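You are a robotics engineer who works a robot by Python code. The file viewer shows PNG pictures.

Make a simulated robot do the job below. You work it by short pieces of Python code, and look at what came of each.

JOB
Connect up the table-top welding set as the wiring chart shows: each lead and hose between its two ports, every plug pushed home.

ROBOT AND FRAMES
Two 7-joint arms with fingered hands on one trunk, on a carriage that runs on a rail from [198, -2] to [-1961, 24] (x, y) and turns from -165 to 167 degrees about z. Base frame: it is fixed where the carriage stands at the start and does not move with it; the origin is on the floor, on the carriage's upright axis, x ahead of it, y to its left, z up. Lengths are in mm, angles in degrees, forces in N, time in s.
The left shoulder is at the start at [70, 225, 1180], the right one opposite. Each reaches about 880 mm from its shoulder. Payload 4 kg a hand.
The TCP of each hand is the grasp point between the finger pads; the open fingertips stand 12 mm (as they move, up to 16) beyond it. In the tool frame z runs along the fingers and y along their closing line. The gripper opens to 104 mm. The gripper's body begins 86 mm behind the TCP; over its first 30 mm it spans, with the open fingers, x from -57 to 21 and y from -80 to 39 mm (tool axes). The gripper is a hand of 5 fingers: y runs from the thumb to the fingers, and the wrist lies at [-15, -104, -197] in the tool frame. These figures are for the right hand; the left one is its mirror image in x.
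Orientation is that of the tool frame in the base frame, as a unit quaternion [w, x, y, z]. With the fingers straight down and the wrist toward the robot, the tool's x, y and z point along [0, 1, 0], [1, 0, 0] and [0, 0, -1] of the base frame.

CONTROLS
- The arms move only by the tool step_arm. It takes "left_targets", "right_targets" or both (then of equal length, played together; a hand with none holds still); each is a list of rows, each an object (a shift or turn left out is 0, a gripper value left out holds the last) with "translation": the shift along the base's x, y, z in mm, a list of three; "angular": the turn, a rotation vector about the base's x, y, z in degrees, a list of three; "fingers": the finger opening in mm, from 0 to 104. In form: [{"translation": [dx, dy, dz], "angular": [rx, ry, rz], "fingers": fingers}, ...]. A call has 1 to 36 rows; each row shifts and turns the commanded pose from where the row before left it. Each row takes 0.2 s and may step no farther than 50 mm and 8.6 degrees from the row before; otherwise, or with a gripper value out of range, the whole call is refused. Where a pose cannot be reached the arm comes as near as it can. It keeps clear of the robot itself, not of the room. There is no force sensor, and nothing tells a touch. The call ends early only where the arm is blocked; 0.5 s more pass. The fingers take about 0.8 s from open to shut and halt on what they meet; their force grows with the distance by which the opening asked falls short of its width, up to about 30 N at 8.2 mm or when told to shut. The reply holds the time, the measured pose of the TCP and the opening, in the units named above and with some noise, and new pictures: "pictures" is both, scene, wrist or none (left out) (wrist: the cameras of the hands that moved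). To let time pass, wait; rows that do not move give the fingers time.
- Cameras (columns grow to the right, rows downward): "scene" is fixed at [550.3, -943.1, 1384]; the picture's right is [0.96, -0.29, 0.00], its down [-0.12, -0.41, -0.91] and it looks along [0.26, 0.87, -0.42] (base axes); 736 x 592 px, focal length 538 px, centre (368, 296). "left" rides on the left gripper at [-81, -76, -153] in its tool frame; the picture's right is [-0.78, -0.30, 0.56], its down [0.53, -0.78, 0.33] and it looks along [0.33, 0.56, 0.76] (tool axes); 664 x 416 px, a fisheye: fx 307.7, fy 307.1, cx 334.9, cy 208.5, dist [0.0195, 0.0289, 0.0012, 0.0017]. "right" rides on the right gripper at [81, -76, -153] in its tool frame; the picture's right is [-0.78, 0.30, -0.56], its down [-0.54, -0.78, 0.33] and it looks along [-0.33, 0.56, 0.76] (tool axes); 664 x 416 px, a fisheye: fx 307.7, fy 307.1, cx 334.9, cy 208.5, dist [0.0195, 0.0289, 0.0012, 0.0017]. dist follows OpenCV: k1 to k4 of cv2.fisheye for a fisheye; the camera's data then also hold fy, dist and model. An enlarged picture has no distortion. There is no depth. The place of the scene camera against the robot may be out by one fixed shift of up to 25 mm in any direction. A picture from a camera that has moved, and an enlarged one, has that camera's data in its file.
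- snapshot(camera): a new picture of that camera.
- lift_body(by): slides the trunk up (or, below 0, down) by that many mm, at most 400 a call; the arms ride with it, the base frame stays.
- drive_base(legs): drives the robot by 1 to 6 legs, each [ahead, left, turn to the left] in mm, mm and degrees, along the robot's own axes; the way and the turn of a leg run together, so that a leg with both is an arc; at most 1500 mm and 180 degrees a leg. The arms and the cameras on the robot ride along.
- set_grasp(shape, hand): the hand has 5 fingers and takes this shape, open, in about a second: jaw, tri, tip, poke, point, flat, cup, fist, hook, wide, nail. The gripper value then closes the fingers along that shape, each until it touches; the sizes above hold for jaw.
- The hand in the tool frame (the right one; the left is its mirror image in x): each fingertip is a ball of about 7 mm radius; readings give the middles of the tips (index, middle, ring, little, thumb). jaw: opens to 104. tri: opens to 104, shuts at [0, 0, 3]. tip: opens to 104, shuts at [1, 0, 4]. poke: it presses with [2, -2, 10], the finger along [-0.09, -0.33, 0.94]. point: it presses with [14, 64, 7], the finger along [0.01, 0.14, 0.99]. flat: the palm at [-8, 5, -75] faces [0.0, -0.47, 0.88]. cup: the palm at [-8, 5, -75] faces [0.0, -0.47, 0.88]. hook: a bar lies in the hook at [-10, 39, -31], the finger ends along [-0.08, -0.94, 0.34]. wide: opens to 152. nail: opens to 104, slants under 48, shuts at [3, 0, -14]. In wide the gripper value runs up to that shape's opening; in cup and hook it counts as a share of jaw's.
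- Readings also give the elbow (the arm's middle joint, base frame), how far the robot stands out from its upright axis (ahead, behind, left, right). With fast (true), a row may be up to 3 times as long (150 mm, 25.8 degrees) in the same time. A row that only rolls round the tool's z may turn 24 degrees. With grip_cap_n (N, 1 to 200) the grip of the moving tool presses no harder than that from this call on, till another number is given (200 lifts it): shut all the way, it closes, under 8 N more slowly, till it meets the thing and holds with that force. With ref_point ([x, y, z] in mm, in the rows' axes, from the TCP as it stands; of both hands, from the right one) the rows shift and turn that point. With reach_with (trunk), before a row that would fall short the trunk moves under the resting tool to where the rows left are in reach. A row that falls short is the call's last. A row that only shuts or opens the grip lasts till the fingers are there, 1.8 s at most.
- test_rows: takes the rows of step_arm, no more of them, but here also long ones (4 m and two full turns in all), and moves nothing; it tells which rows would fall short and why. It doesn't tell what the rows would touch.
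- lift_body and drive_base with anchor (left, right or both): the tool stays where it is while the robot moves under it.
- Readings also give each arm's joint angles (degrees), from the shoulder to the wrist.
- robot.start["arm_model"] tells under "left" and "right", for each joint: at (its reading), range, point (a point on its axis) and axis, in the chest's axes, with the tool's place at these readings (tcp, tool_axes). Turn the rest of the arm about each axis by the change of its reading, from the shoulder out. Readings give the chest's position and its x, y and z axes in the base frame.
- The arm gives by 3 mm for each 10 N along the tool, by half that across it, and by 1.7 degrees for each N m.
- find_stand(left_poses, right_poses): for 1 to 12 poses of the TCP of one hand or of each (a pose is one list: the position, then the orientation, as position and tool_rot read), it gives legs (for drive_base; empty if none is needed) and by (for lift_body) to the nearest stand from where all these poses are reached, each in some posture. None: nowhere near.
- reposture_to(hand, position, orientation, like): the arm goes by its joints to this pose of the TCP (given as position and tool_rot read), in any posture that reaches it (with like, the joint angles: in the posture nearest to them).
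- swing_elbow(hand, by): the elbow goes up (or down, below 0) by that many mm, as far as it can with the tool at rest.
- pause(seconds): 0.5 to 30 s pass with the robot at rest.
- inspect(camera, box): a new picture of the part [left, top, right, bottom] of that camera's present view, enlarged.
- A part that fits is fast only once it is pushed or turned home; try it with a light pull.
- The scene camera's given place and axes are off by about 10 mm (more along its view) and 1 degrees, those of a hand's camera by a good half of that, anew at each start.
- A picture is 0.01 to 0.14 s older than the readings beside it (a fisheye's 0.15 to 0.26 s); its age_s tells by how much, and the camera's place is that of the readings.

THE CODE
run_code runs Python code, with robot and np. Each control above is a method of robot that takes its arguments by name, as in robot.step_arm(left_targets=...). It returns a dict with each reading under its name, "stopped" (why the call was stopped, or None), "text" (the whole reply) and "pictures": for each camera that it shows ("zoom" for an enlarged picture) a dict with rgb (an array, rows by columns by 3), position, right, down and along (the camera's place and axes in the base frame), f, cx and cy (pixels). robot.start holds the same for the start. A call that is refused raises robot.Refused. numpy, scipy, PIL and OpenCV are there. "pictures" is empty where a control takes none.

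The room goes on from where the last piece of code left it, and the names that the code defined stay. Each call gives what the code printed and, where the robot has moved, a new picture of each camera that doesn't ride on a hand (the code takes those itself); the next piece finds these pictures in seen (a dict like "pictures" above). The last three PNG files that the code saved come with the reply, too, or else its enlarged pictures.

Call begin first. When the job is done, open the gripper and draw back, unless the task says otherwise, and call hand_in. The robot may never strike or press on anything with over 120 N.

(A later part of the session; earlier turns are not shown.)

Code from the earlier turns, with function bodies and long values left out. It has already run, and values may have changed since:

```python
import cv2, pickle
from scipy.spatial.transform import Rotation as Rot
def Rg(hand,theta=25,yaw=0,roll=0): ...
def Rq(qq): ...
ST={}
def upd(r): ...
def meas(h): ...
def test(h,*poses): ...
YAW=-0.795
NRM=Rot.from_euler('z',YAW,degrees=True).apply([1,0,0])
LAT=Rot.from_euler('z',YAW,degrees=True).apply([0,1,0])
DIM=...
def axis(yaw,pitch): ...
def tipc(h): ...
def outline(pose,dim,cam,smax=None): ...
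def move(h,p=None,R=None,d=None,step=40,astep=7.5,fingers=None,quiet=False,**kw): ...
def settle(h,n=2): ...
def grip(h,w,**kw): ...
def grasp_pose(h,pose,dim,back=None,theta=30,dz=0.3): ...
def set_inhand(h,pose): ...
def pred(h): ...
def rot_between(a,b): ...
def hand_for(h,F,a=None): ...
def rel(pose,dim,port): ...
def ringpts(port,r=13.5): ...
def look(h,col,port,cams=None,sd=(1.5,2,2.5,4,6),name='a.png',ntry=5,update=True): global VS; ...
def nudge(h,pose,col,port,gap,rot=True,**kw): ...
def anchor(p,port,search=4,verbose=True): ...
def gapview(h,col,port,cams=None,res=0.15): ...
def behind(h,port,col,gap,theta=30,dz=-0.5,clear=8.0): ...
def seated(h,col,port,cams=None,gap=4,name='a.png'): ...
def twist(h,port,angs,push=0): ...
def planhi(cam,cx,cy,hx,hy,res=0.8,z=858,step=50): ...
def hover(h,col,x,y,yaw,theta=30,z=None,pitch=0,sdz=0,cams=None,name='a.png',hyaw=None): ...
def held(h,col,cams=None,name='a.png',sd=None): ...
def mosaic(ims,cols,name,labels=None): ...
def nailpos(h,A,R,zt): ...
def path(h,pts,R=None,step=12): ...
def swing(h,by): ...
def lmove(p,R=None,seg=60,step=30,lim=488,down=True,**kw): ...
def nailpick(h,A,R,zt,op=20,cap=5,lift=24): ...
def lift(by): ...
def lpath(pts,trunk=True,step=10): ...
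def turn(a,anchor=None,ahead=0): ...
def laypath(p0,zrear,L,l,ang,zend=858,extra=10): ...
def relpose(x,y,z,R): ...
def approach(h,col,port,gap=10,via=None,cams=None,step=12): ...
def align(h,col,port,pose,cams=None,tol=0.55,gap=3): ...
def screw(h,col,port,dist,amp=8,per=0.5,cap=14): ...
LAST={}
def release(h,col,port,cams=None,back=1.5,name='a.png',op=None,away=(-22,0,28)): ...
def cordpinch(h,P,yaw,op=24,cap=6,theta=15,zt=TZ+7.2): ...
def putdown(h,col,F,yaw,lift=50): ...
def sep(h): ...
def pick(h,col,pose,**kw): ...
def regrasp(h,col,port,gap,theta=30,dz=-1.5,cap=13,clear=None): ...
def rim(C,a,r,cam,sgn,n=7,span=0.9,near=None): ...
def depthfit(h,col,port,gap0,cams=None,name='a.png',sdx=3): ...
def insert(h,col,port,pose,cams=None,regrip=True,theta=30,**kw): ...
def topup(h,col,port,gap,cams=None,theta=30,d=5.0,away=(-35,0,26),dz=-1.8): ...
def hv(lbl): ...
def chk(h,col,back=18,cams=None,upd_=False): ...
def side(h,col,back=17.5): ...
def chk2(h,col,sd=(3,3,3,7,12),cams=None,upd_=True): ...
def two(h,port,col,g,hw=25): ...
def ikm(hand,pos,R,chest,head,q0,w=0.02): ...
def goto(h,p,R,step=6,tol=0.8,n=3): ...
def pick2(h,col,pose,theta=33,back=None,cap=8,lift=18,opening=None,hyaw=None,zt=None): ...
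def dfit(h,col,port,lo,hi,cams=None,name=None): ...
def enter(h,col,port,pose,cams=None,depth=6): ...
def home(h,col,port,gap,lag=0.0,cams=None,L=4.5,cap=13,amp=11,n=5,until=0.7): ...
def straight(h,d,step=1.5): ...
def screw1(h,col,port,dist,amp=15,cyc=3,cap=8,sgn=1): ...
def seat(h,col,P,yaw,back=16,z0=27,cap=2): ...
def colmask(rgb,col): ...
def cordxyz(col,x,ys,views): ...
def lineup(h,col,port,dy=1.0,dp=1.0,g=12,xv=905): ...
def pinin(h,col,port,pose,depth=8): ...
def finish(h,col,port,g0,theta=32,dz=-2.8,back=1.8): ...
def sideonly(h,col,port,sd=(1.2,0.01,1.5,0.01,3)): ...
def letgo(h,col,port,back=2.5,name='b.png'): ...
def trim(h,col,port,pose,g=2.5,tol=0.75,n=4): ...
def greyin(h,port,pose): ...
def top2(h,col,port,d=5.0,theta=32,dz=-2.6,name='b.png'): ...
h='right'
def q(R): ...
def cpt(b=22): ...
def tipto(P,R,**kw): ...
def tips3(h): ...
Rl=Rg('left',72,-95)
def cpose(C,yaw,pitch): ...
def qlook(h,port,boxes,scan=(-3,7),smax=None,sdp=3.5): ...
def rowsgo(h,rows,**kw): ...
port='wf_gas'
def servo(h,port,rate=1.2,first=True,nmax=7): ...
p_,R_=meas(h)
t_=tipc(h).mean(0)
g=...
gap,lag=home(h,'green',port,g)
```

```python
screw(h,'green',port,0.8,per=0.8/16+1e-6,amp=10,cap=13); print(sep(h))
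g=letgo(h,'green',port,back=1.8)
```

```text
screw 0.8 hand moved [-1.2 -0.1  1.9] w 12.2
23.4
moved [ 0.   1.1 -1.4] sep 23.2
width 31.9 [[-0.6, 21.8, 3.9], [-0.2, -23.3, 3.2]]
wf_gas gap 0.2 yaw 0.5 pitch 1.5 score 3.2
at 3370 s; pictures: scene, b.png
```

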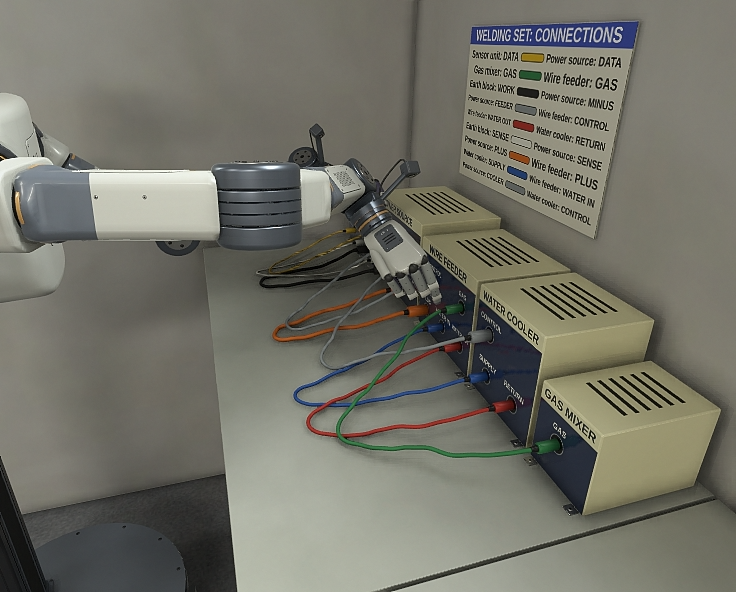

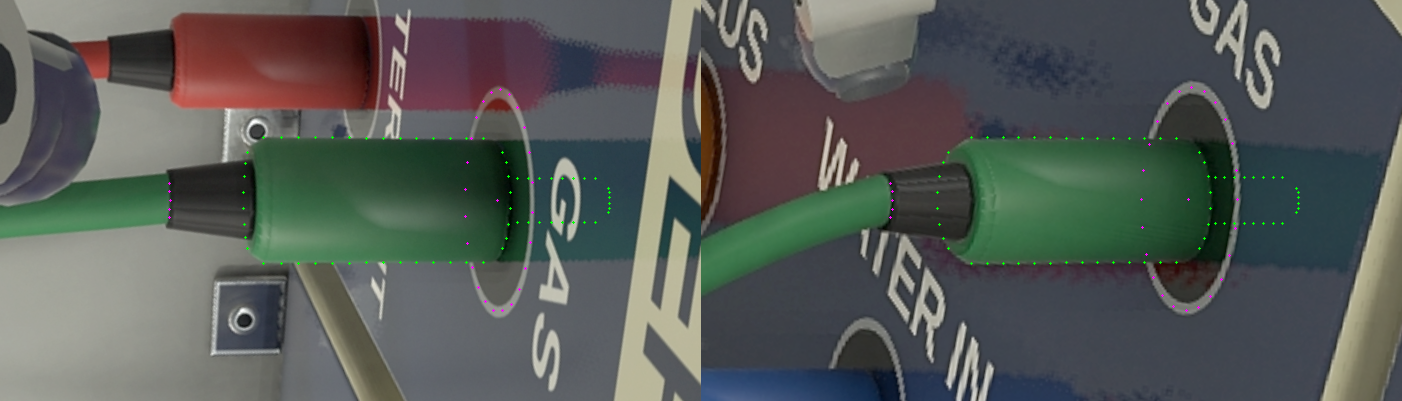

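```python
Rt=Rot.from_euler('z',-10,degrees=True)*Rq([0.299,0.126,0.945,-0.04]); Pt=np.array([715,300,1150.])
tt=test('left',([840,130,1115],Rl),([780,200,1140],Rg('left',55,-50)),(Pt,Rt)); print(tt)
move('left',[840,130,1115],Rl,step=20,quiet=True); move('left',[780,200,1140],Rg('left',55,-50),step=25,astep=7,quiet=True); move('left',Pt,Rt,step=25,astep=7,quiet=True); print(ST['left_elbow'],ST['left_joint angles'])
COL={'su_data':'yellow','ps_data':'yellow','eb_sense':'white','ps_sense':'white','eb_work':'black','ps_minus':'black','ps_plus':'orange','wf_plus':'orange','ps_feeder':'grey','wf_ctrl':'grey','ps_cooler':'grey','wc_ctrl':'grey','wf_in':'blue','wc_sup':'blue','wf_out':'red','wc_ret':'red','gm_gas':'green','wf_gas':'green'}
RES={}
def survey(h,stops,name='a.png',cams=None,theta=32,yaw=None):
    ims=[]
    for P,ports in stops:
        if not move(h,P,Rg(h,theta,YAW if yaw is None else yaw),step=25,astep=6,quiet=True): continue
        settle(h)
        for pt in ports:
            g,im=dfit(h,COL[pt],pt,-0.6,3,cams=cams); RES[pt]=(g,LAST['tilt']); ims+=im
    mosaic([cv2.resize(np.array(i),None,fx=0.62,fy=0.62) for i in ims],4,name)
move(h,[870,-181,1025],step=15,quiet=True)
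survey(h,[([875,-476,1000],['gm_gas']),([875,-380,1020],['wc_ret']),([875,-320,1025],['wc_ctrl','wc_sup']),([875,-220,1025],['wf_gas','wf_out']),([875,-140,1025],['wf_in'])])
```

```text
every row is in reach
[429.1, 481.5, 1105.7] [60.7, 42.6, -37.5, 126.2, 32.7, -115.0, 110.6]
gm_gas gap 0.2 yaw -0.5 pitch -0.5 score 3.4
wc_ret gap 0.1 yaw -0.5 pitch 0.0 score 4.1
wc_ctrl gap 0.3 yaw -0.5 pitch 0.5 score 3.5
wc_sup gap 0.0 yaw -0.5 pitch 1.5 score 3.5
wf_gas gap 0.3 yaw 0.5 pitch 1.5 score 3.2
wf_out gap 0.1 yaw 1.0 pitch 0.0 score 3.6
wf_in gap 0.1 yaw 0.5 pitch 0.5 score 3.4
at 3389 s; pictures: scene, a.png
```

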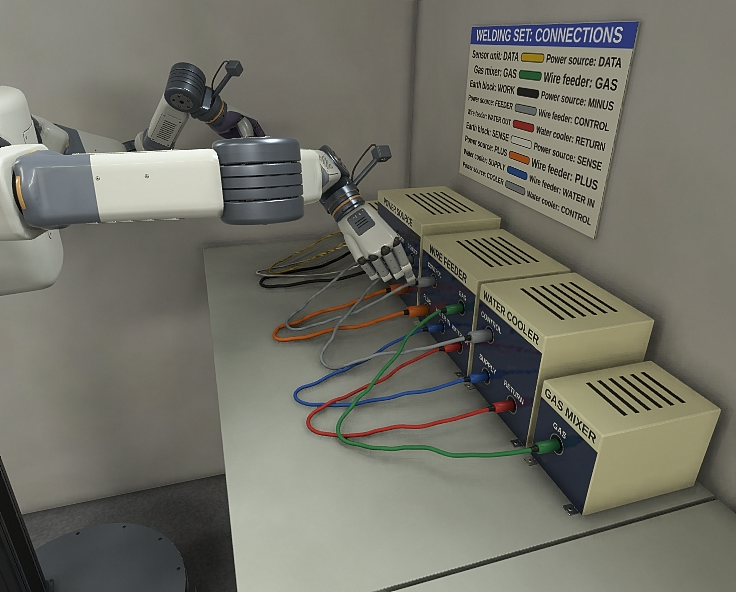

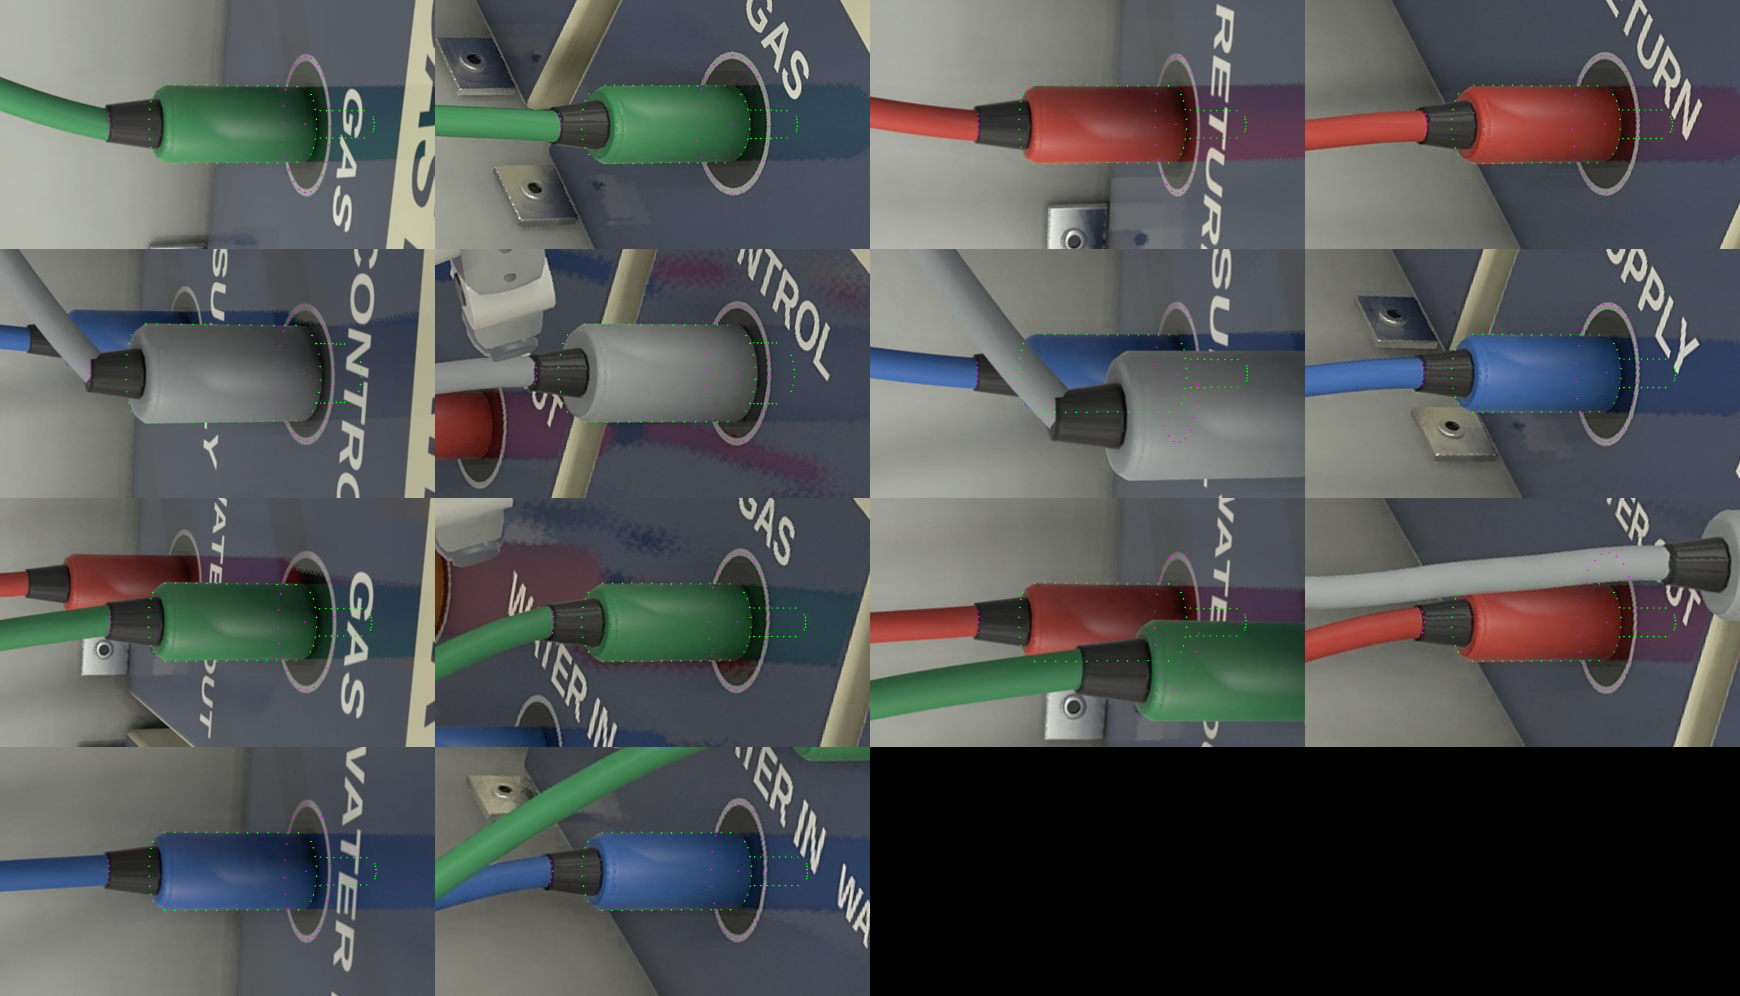

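```python
r=upd(robot.swing_elbow(hand='left',by=-110)); print(ST['left_elbow'],ST['left_joint angles'],meas('left')[0])
```

```text
[426.5, 482.2, 1109.9] [59.5, 43.0, -37.8, 126.4, 32.2, -113.8, 110.9] [ 714.   300.9 1148.7]
at 3389 s; pictures: scene
```

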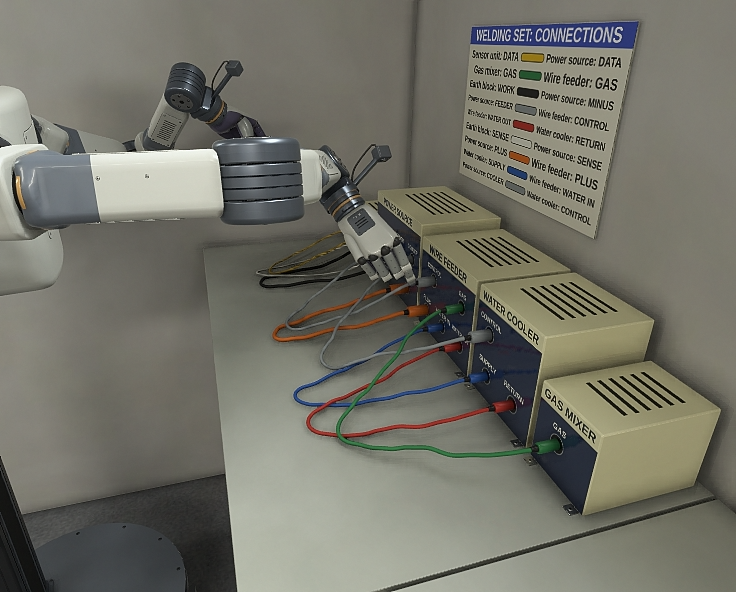

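```python
Rt=Rot.from_euler('z',-16.5,degrees=True)*Rq([0.299,0.126,0.945,-0.04])
move('left',[750,250,1150],Rg('left',48,-5),step=20,astep=6,quiet=True); print(ST['left_elbow'],ST['left_joint angles'])
try:
    r=upd(robot.reposture_to(hand='left',position=[741,252,1149],orientation=q(Rt),like=[43,-16,0,122,-28,-113,44])); print(ST['left_elbow'],ST['left_joint angles'],meas('left')[0])
except robot.Refused as ex: print('refused',ex)
```

```text
[480.8, 459.5, 1230.6] [91.8, 37.4, -82.0, 119.7, 38.4, -115.3, 159.0]
[444.5, 490.1, 1182.8] [80.1, 45.8, -62.0, 121.2, 44.5, -102.0, 121.4] [ 740.5  251.2 1148.4]
at 3392 s; pictures: scene
```

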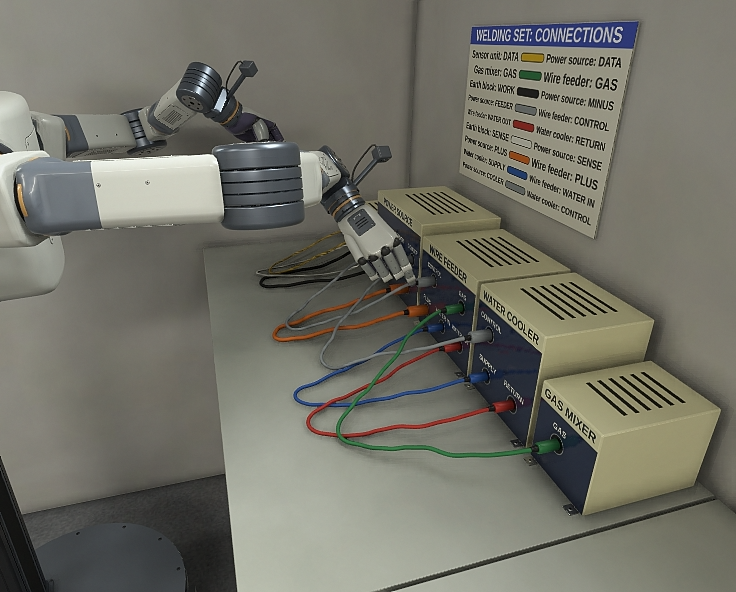

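```python
Ra=Rg('left',78,-35); print(test('left',([820,210,1150],Ra)))
move('left',[820,210,1150],Ra,step=20,astep=5,quiet=True); print(ST['left_elbow'],ST['left_joint angles'])
r=upd(robot.swing_elbow(hand='left',by=-220)); print(ST['left_elbow'],ST['left_joint angles'],meas('left')[0])
```

```text
every row is in reach
[415.3, 486.5, 1090.7] [58.3, 44.8, -59.4, 118.7, 2.4, -64.8, 150.0]
[398.3, 276.5, 928.7] [27.7, 4.4, -11.3, 118.7, -1.3, -65.0, 92.8] [ 818.8  210.9 1150. ]
at 3396 s; pictures: scene
```

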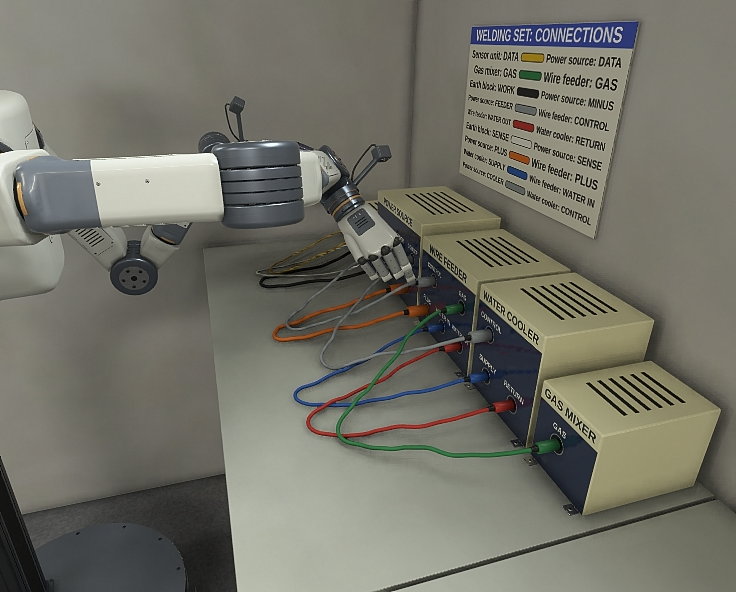

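```python
move(h,[865,-140,1030],quiet=True); turn(16)
survey(h,[([875,-70,1025],['wf_ctrl','wf_plus']),([878,30,1025],['ps_cooler']),([878,75,1025],['ps_plus']),([880,120,1025],['ps_feeder']),([880,175,1025],['ps_minus'])])
print(ST['right_joint angles'])
```

```text
base [192.7, -2.9, 24.3] L [ 736.4  375.  1152.1] [317.6, 321.2, 928.2] R [ 876.7   49.1 1029.7] [687.2, -188.4, 1250.9]
wf_ctrl gap 0.1 yaw 0.0 pitch 0.5 score 3.7
wf_plus gap -0.1 yaw -0.5 pitch 1.0 score 4.4
ps_cooler gap 0.6 yaw -0.5 pitch 3.5 score 3.6
ps_plus gap 0.1 yaw 0.0 pitch 0.5 score 4.1
ps_feeder gap 0.3 yaw 0.0 pitch 1.5 score 3.6
ps_minus gap -0.6 yaw 0.0 pitch 0.0 score 2.0
[97.2, -2.8, -115.1, 48.0, -105.1, 105.1, -8.4]
at 3409 s; pictures: scene, a.png
```

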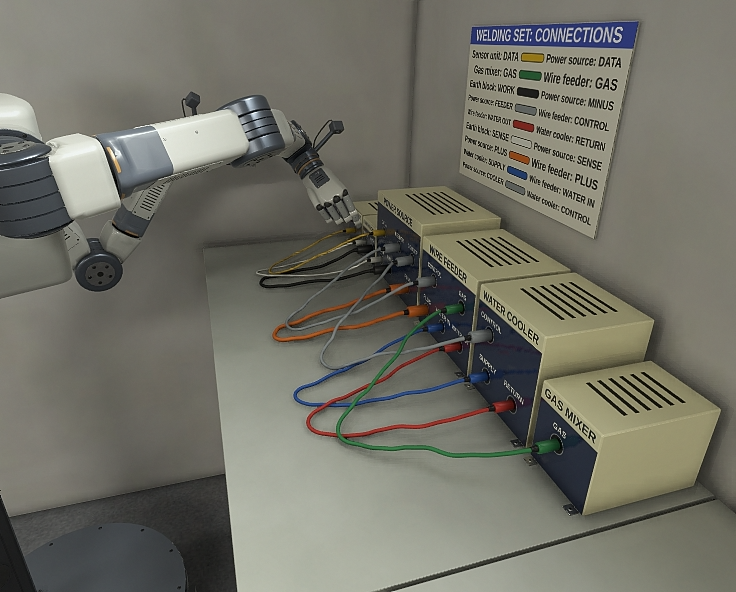

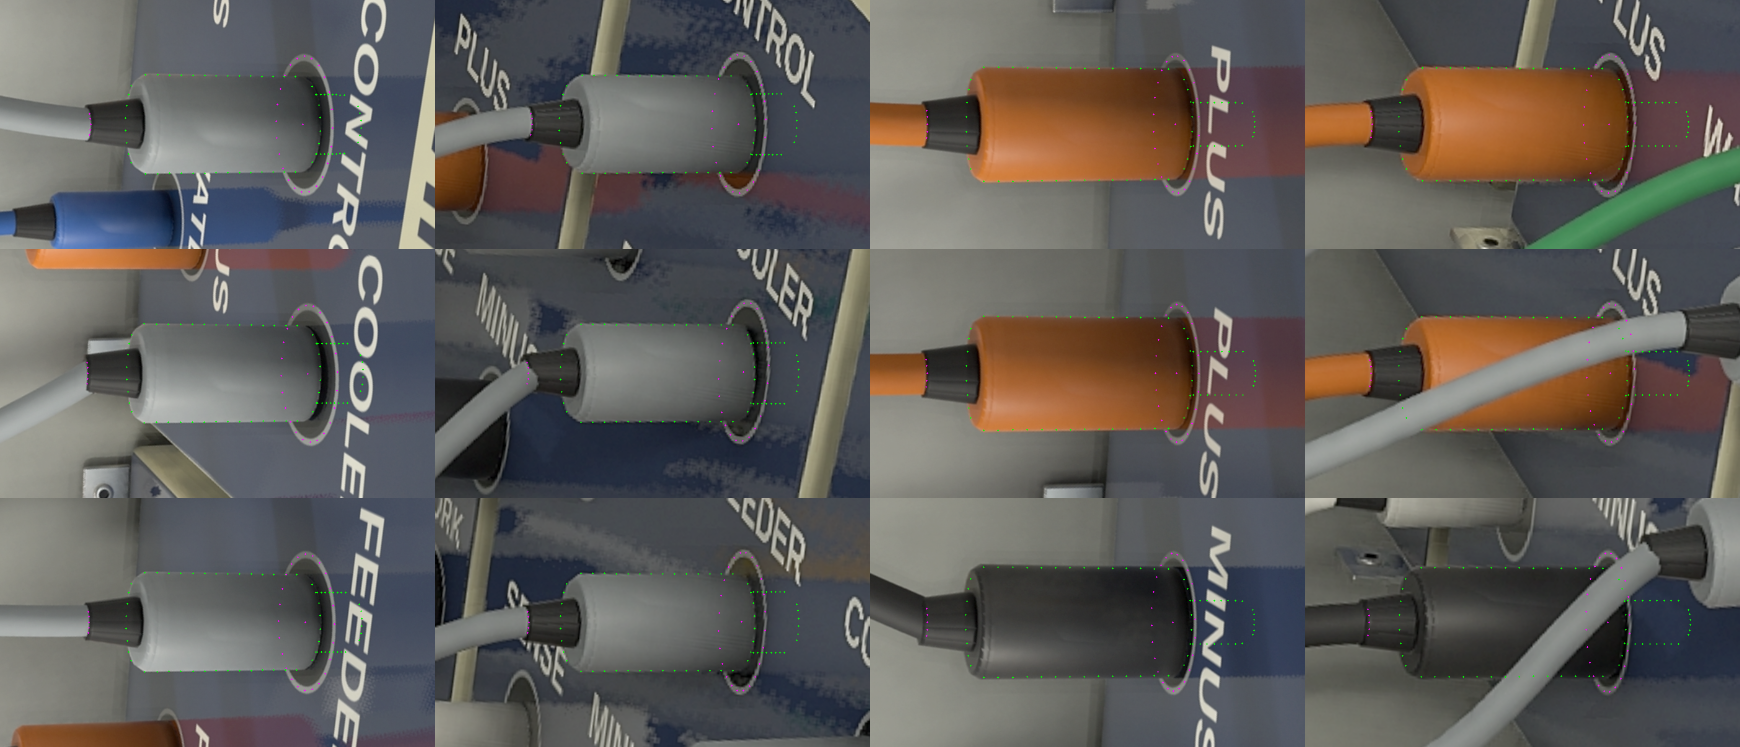

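```python
port='ps_cooler'; col='grey'; dim=DIM[col]
pb,R_=behind(h,port,col,0,theta=33,clear=-0.3*dim[1]); move(h,pb+[-30,0,48],R_,step=20,fingers=2*dim[0]+12,quiet=True); move(h,pb+[0,0,24],R_,step=12,quiet=True)
regrasp(h,col,port,0.5,theta=33,dz=-4.2,clear=0.3*dim[1],cap=12); print(sep(h))
g,im1=dfit(h,col,port,-0.6,3)
screw(h,col,port,3.2,per=3.2/16+1e-6,amp=10,cap=12); print(sep(h))
g,im2=dfit(h,col,port,-0.6,3); mosaic(im1+im2,2,'b.png')
```

```text
width 27.2 [[1.0, 19.1, 3.5], [0.4, -19.3, 3.2]]
regrasp err [ 0.8 -1.1 -0.6]
width 14.5 [[0.0, 13.4, 3.7], [-0.4, -15.2, 2.2]]
28.6
ps_cooler gap 0.4 yaw -1.5 pitch 4.0 score 3.4
screw 3.2 hand moved [ 1.9 -0.   0.2] w 14.5
28.7
ps_cooler gap -0.6 yaw -1.0 pitch 3.0 score 2.3
at 3429 s; pictures: scene, b.png
```

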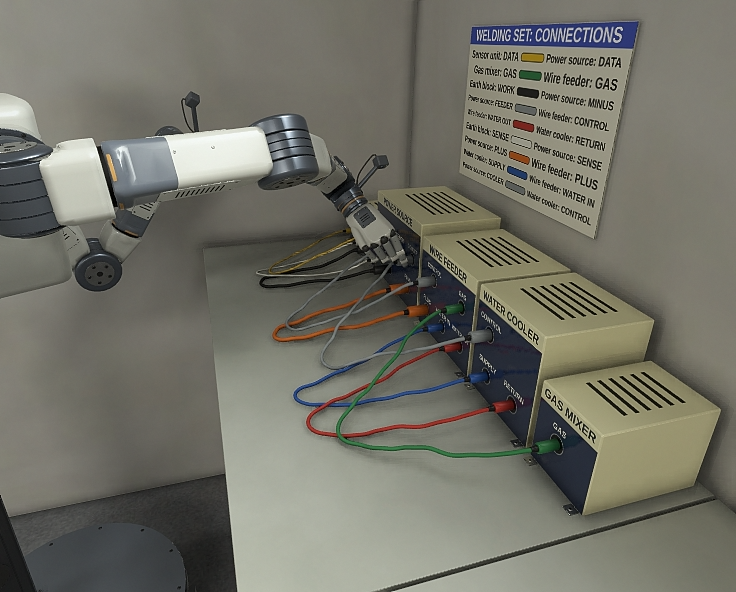

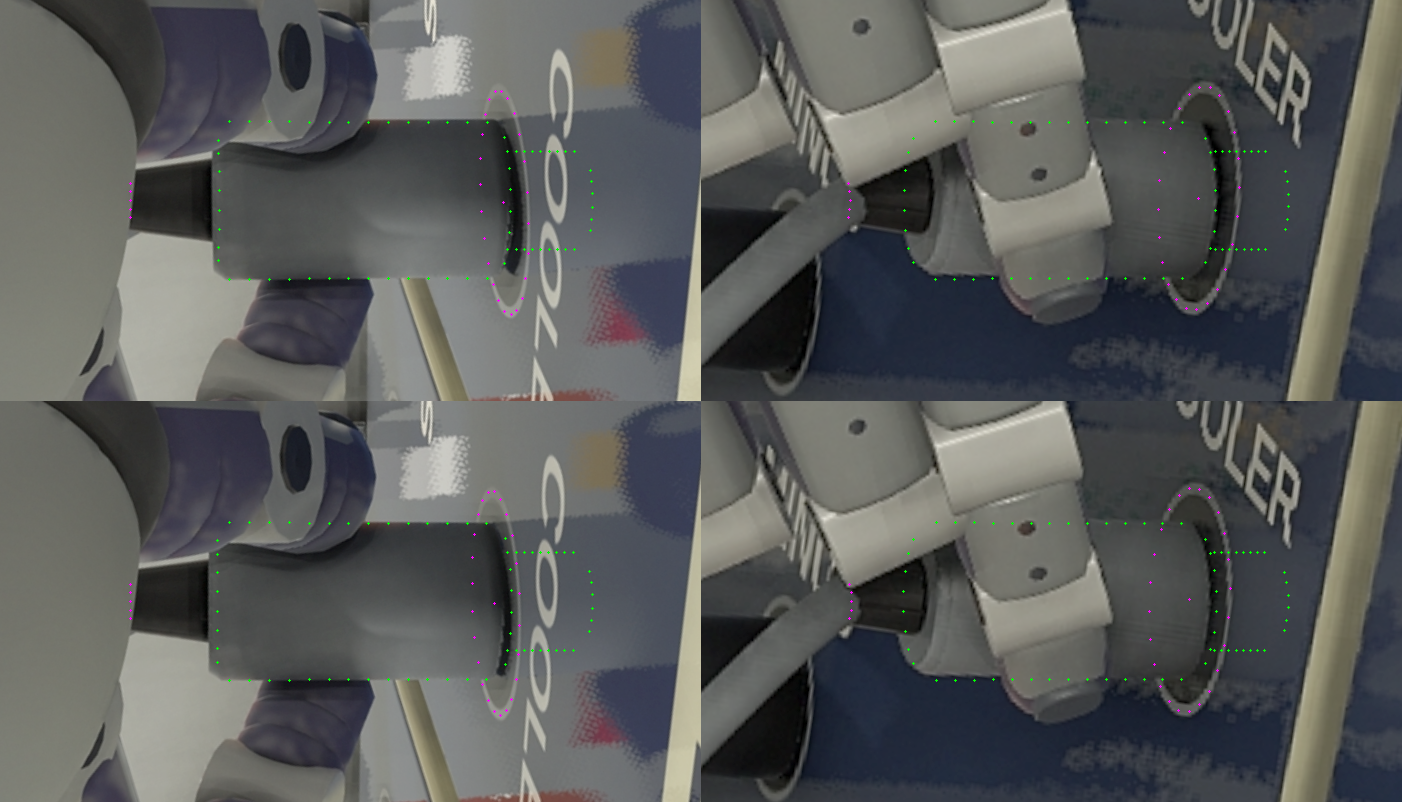

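```python
straight(h,[0.3,-0.3,1.8],0.6); screw(h,col,port,1.0,per=1/16+1e-6,amp=10,cap=12); print(sep(h))
g,im1=dfit(h,col,port,-0.6,2); mosaic(im1,2,'b.png')
```

```text
moved [-1.4 -1.4  2.3] sep 29.5
screw 1.0 hand moved [ 2.2  1.9 -0.8] w 14.6
28.5
ps_cooler gap -0.3 yaw 0.0 pitch 0.5 score 2.3
at 3436 s; pictures: scene, b.png
```

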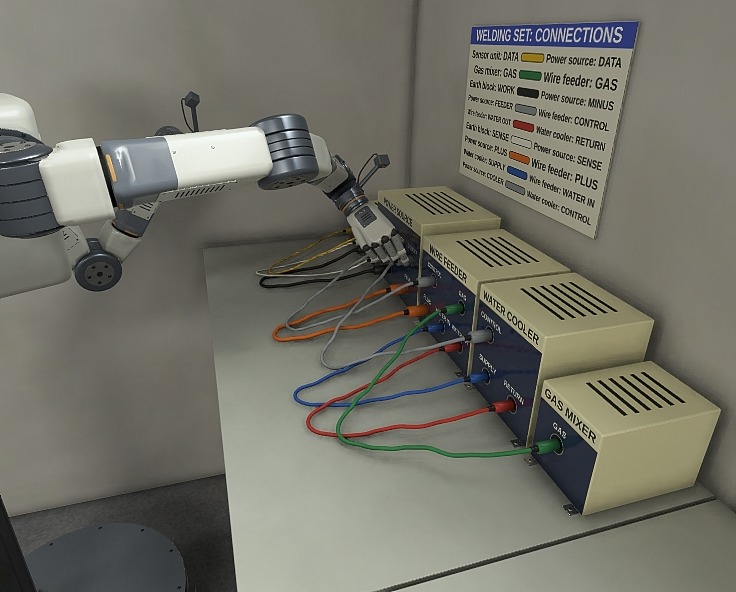

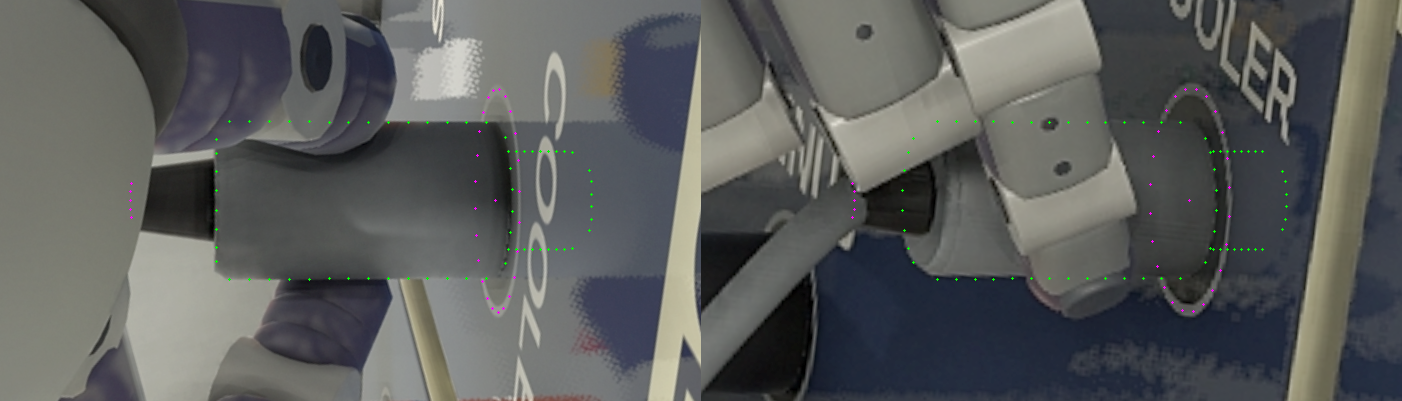

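```python
g=letgo(h,col,port,back=0.8,name='a.png')
port='ps_feeder'
pb,R_=behind(h,port,col,0,theta=33,clear=-0.3*dim[1]); print(test(h,(pb+[-30,0,48],R_),(pb+[5,0,-4],R_)))
move(h,pb+[-30,0,48],R_,step=20,fingers=2*dim[0]+12,quiet=True); move(h,pb+[0,0,24],R_,step=12,quiet=True)
regrasp(h,col,port,0.3,theta=33,dz=-4.0,clear=0.3*dim[1],cap=12); print(sep(h))
straight(h,[0.3,0,0.9],0.6); screw(h,col,port,3.5,per=3.5/24+1e-6,amp=10,cap=12); print(sep(h))
g,im2=dfit(h,col,port,-0.6,3,name='b.png')
```

```text
moved [0.1 0.  0.1] sep 27.3
width 34.7 [[-0.3, 24.0, 3.8], [0.8, -23.3, 2.7]]
ps_cooler gap 0.1 yaw -0.5 pitch 0.0 score 3.2
every row is in reach
width 29.4 [[-0.1, 22.1, 3.4], [-0.6, -23.8, 2.9]]
regrasp err [-1.2 -0.6  0.5]
width 13.5 [[1.9, 12.8, 4.0], [0.3, -14.0, 3.5]]
28.3
moved [ 1.8  0.8 -0.5] sep 28.3
screw 3.5 hand moved [ 1.5 -1.   1.8] w 12.6
28.4
ps_feeder gap -0.6 yaw 0.0 pitch -0.5 score 3.3
at 3462 s; pictures: scene, a.png, b.png
```

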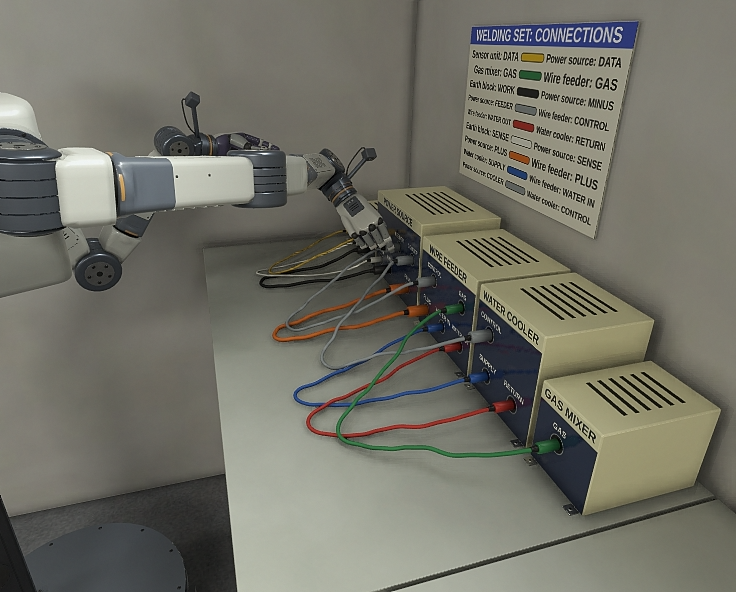

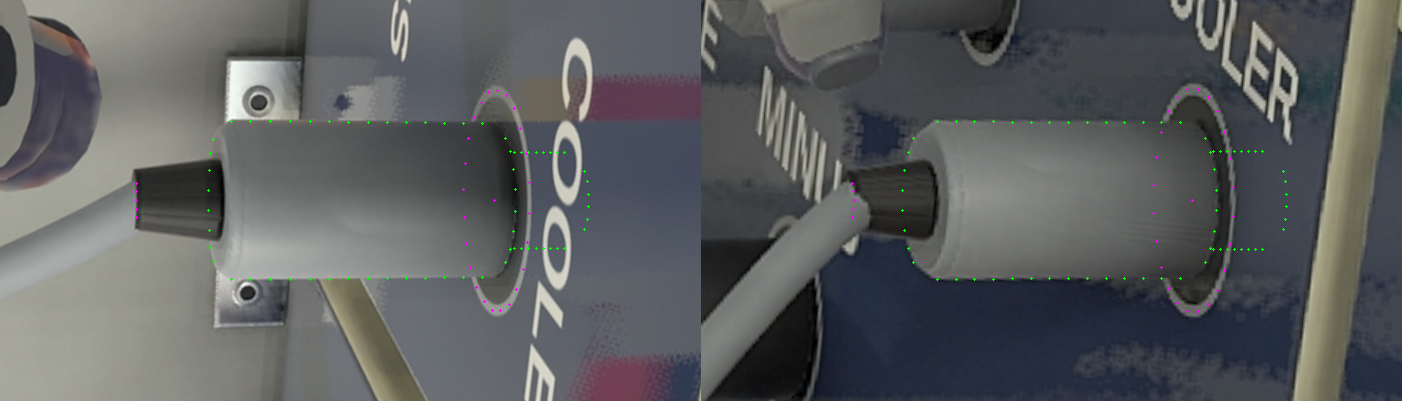

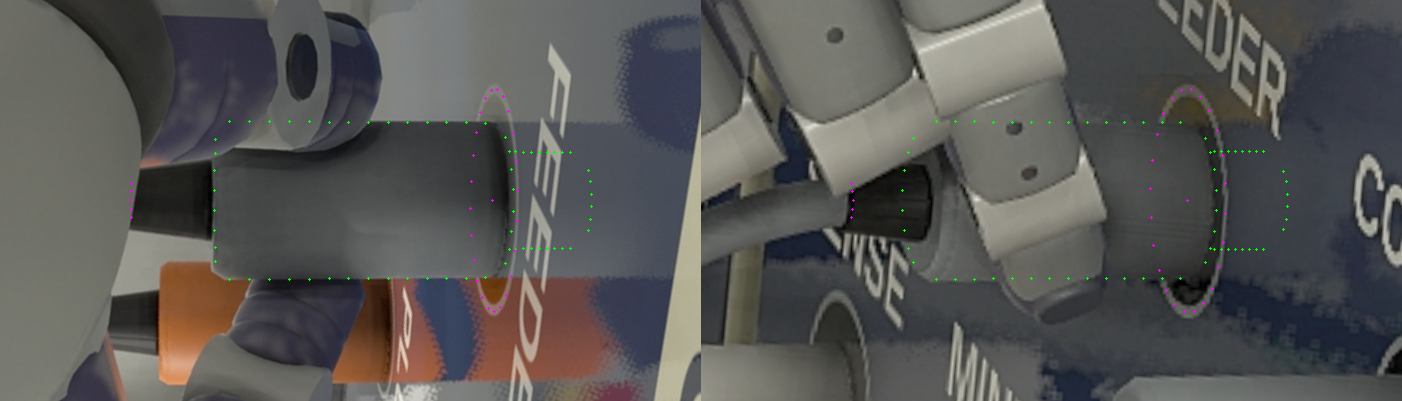

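```python
g=letgo(h,col,port,back=0.8,name='b.png')
move(h,[880,133,1030],step=15,quiet=True)
for P in ([880,200,1030],[860,215,1035],[850,240,1040]): print(P,test(h,(P,Rg(h,32,YAW)))[:120])
survey(h,[([875,200,1030],['ps_data','ps_sense','eb_work'])])
print(ST['right_joint angles'],meas('left')[0])
```

```text
moved [0. 0. 0.] sep 28.4
width 33.1 [[0.2, 22.9, 4.5], [0.5, -24.9, 2.4]]
ps_feeder gap 0.1 yaw 0.0 pitch 0.0 score 3.5
[880, 200, 1030] every row is in reach
[860, 215, 1035] every row is in reach
[850, 240, 1040] right hand would fall short: row 1 (row 1: the arm would meet the other arm; short by 14.0 mm and 0.0 degrees; the last 
ps_data gap 0.0 yaw -0.5 pitch 0.0 score 4.4
ps_sense gap 0.2 yaw 0.0 pitch 0.0 score 3.8
eb_work gap -0.6 yaw 0.0 pitch 0.5 score 2.0
[91.3, -7.1, -102.7, 38.9, -118.9, 110.1, -13.6] [ 736.7  375.9 1151. ]
at 3472 s; pictures: scene, b.png, a.png
```

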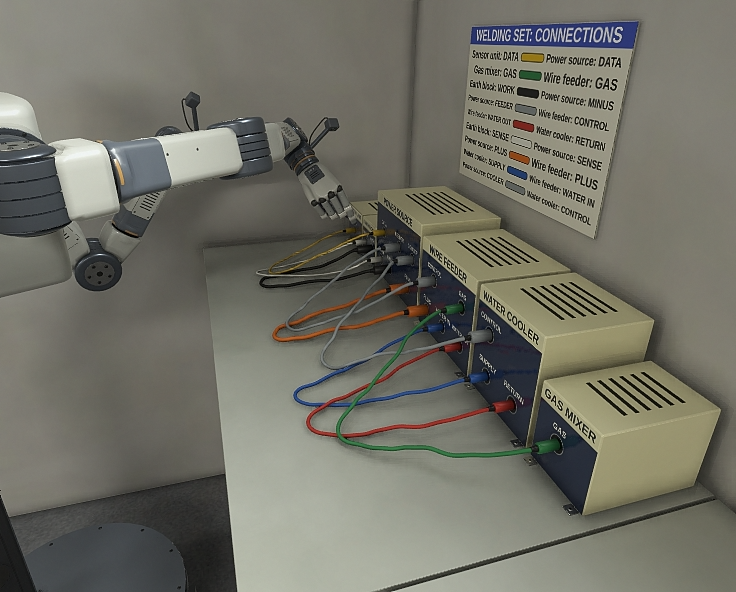

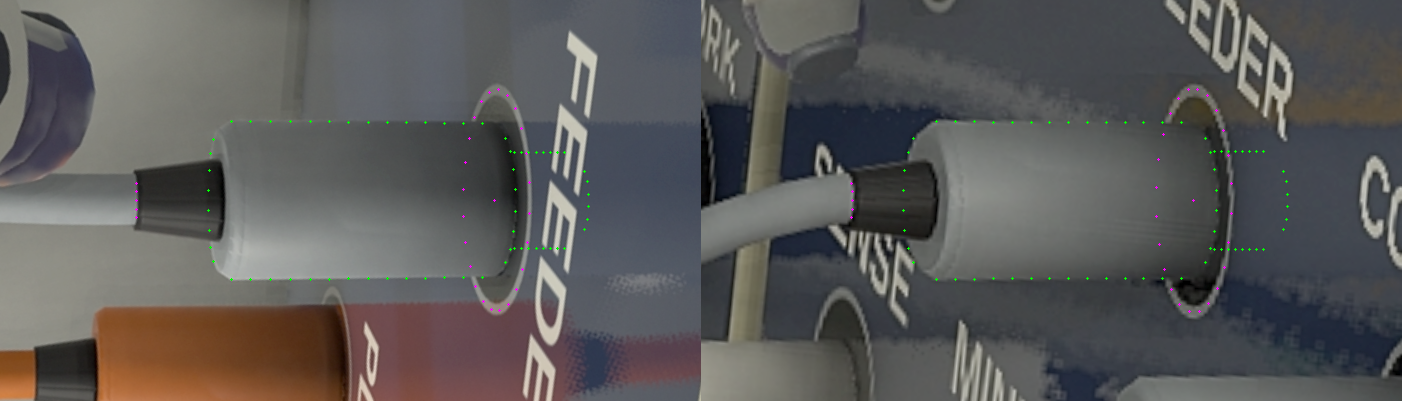

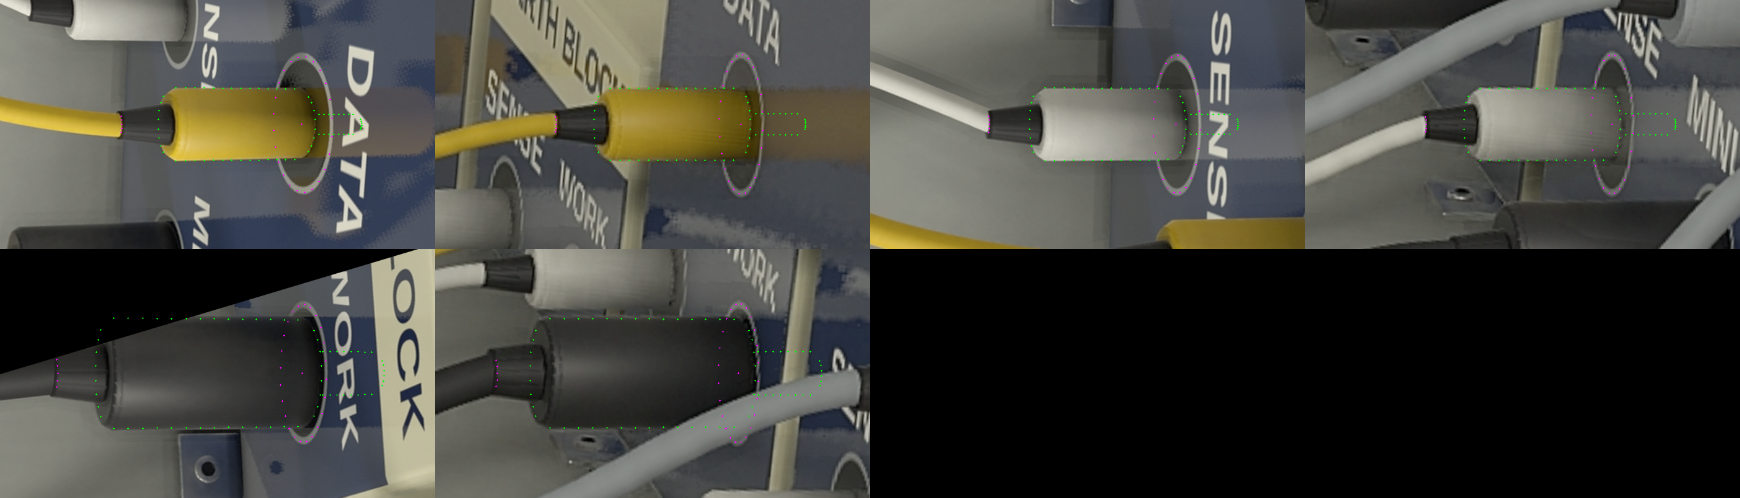

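```python
move(h,[860,50,1040],Rg(h,32,10),step=25,quiet=True); turn(-17)
port='wf_gas'; col='green'; dim=DIM[col]
move(h,[875,-181,1025],Rg(h,32,YAW),step=25,quiet=True); settle(h); g,im0=dfit(h,col,port,-0.6,3)
pb,R_=behind(h,port,col,0,theta=33,clear=-0.3*dim[1]); move(h,pb+[0,0,24],R_,step=12,fingers=2*dim[0]+12,quiet=True)
regrasp(h,col,port,0.2,theta=33,dz=-3.0,clear=0.28*dim[1],cap=12); print(sep(h))
straight(h,[0.3,0,0.7],0.6); screw(h,col,port,4.0,per=4.0/24+1e-6,amp=10,cap=13); print(sep(h))
g,im2=dfit(h,col,port,-0.6,3,name='b.png')
```

```text
base [188.7, -0.8, 7.4] L [ 822.9  202.8 1151. ] [406.4, 271.1, 925.9] R [ 845.7 -143.9 1040.7] [610.7, -298.1, 1306.2]
wf_gas gap 0.1 yaw 0.5 pitch 2.0 score 3.1
width 25.0 [[-0.2, 21.1, 3.7], [0.5, -21.0, 2.5]]
regrasp err [-1.2  0.2 -0.4]
width 10.5 [[1.3, 10.9, 3.7], [1.2, -12.9, 1.8]]
23.6
moved [0.3 0.  0.2] sep 23.6
screw 4.0 hand moved [ 1.2 -0.5  1.3] w 7.7
23.700000000000003
wf_gas gap -0.2 yaw -1.0 pitch -0.5 score 2.8
at 3496 s; pictures: scene, b.png
```

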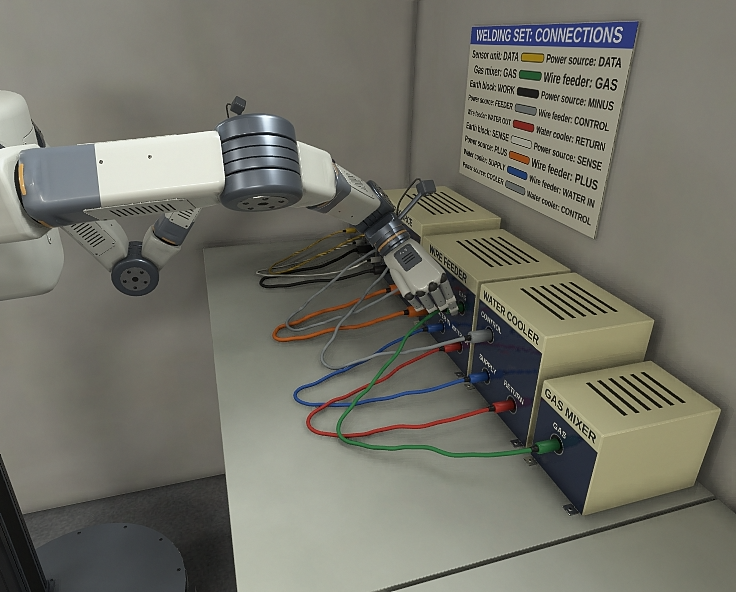

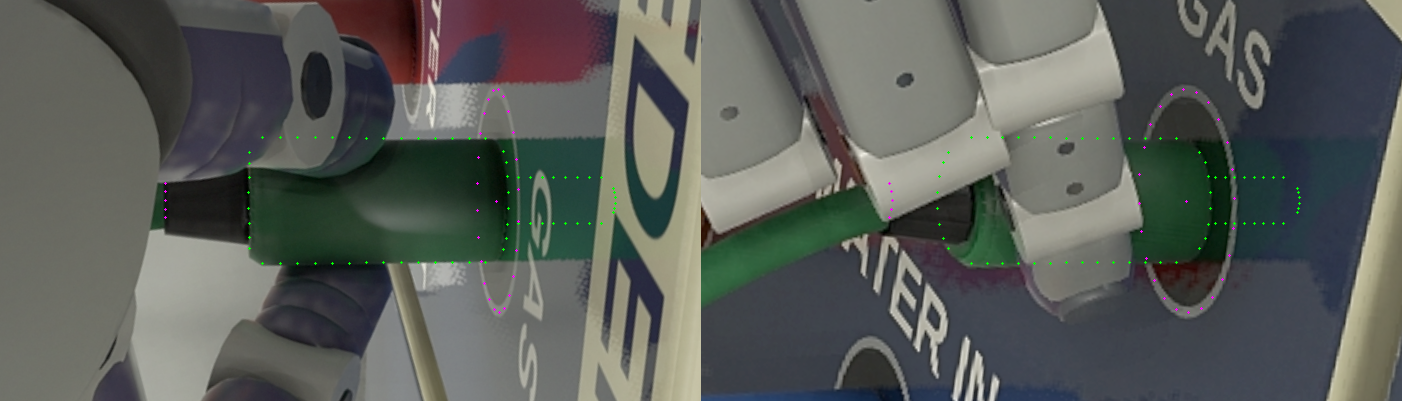

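```python
g=letgo(h,col,port,back=0.8,name='a.png')
port='wc_ctrl'; col='grey'; dim=DIM[col]
pb,R_=behind(h,port,col,0,theta=33,clear=-0.3*dim[1]); move(h,[895,-181,1022],quiet=True); move(h,pb+[-30,0,48],R_,step=20,fingers=2*dim[0]+12,quiet=True); move(h,pb+[0,0,24],R_,step=12,quiet=True)
regrasp(h,col,port,0.2,theta=33,dz=-4.0,clear=0.3*dim[1],cap=12); print(sep(h))
straight(h,[0.3,0,0.5],0.6); screw(h,col,port,3.5,per=3.5/24+1e-6,amp=10,cap=12); print(sep(h))
g,im2=dfit(h,col,port,-0.6,3)
if abs(LAST['tilt'][1])<1.6 and g<0.4: g=letgo(h,col,port,back=0.8,name='b.png')
else: mosaic(im2,2,'b.png')
```

```text
moved [-0.2  0.  -0.2] sep 23.7
width 30.1 [[0.2, 22.6, 4.1], [-0.1, -22.8, 2.5]]
wf_gas gap -0.3 yaw 0.0 pitch 0.0 score 3.1
width 30.4 [[0.2, 22.6, 4.1], [-0.1, -22.8, 2.5]]
regrasp err [-0.1 -1.3 -0.6]
width 16.4 [[0.7, 12.4, 3.9], [0.0, -14.9, 1.5]]
27.3
moved [0.8 0.4 0.4] sep 27.3
screw 3.5 hand moved [ 1.  -0.8  1.3] w 13.8
28.3
wc_ctrl gap -0.1 yaw 0.5 pitch 2.5 score 3.9
at 3524 s; pictures: scene, a.png, b.png
```

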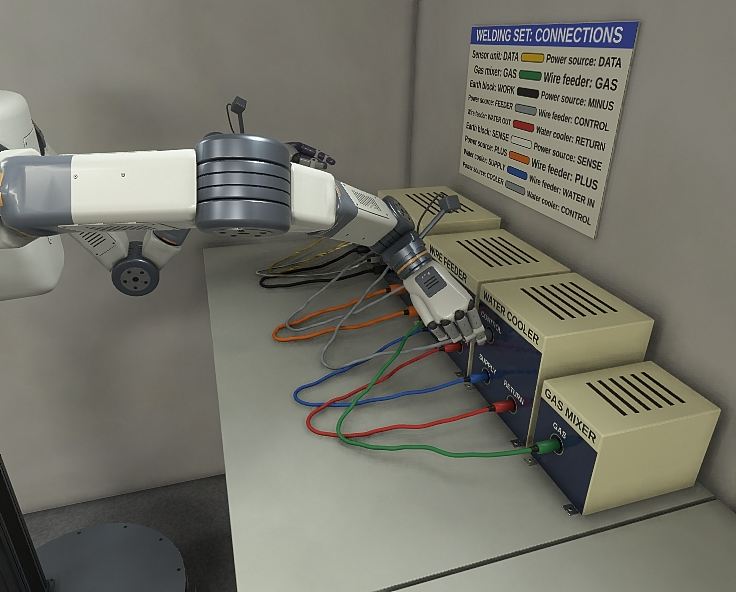

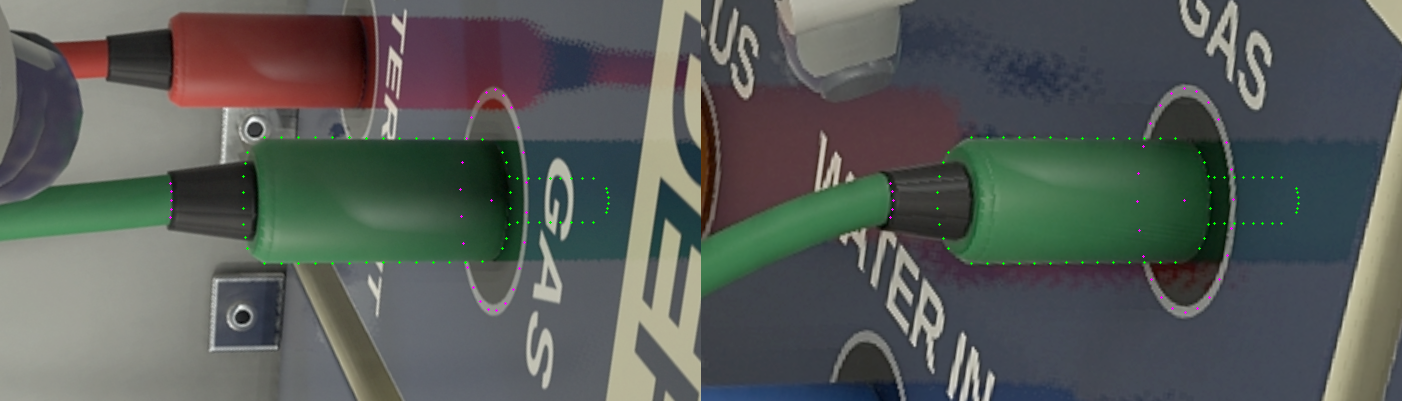

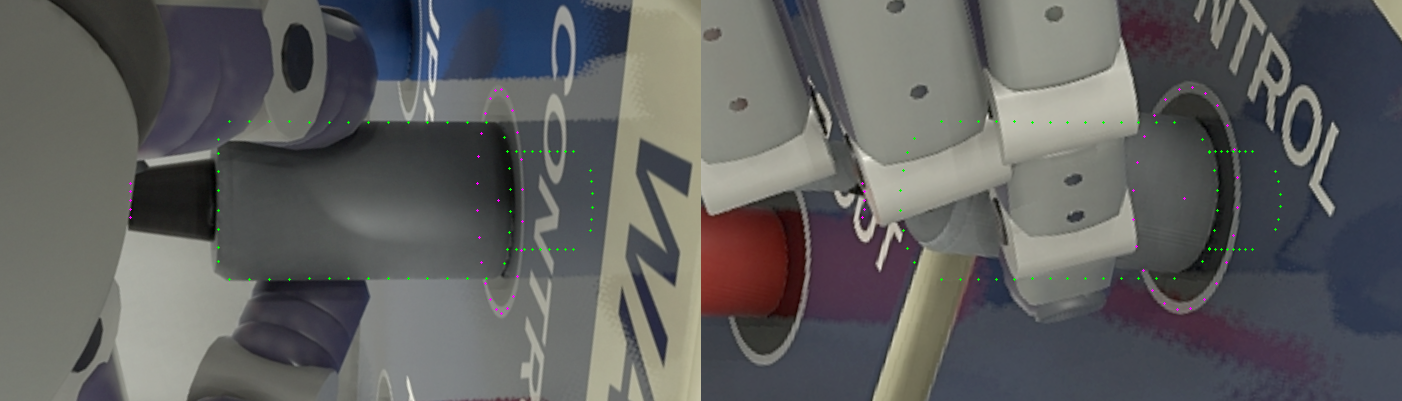

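```python
straight(h,[0.3,0,-1.2],0.6); screw(h,col,port,0.8,per=0.8/16+1e-6,amp=8,cap=12); print(sep(h))
g,im2=dfit(h,col,port,-0.6,3,name='b.png')
```

```text
moved [ 0.1  0.2 -0.7] sep 28.3
screw 0.8 hand moved [ 0.2  0.  -1.7] w 14.0
28.0
wc_ctrl gap -0.6 yaw -2.0 pitch -0.5 score 3.3
at 3531 s; pictures: scene, b.png
```

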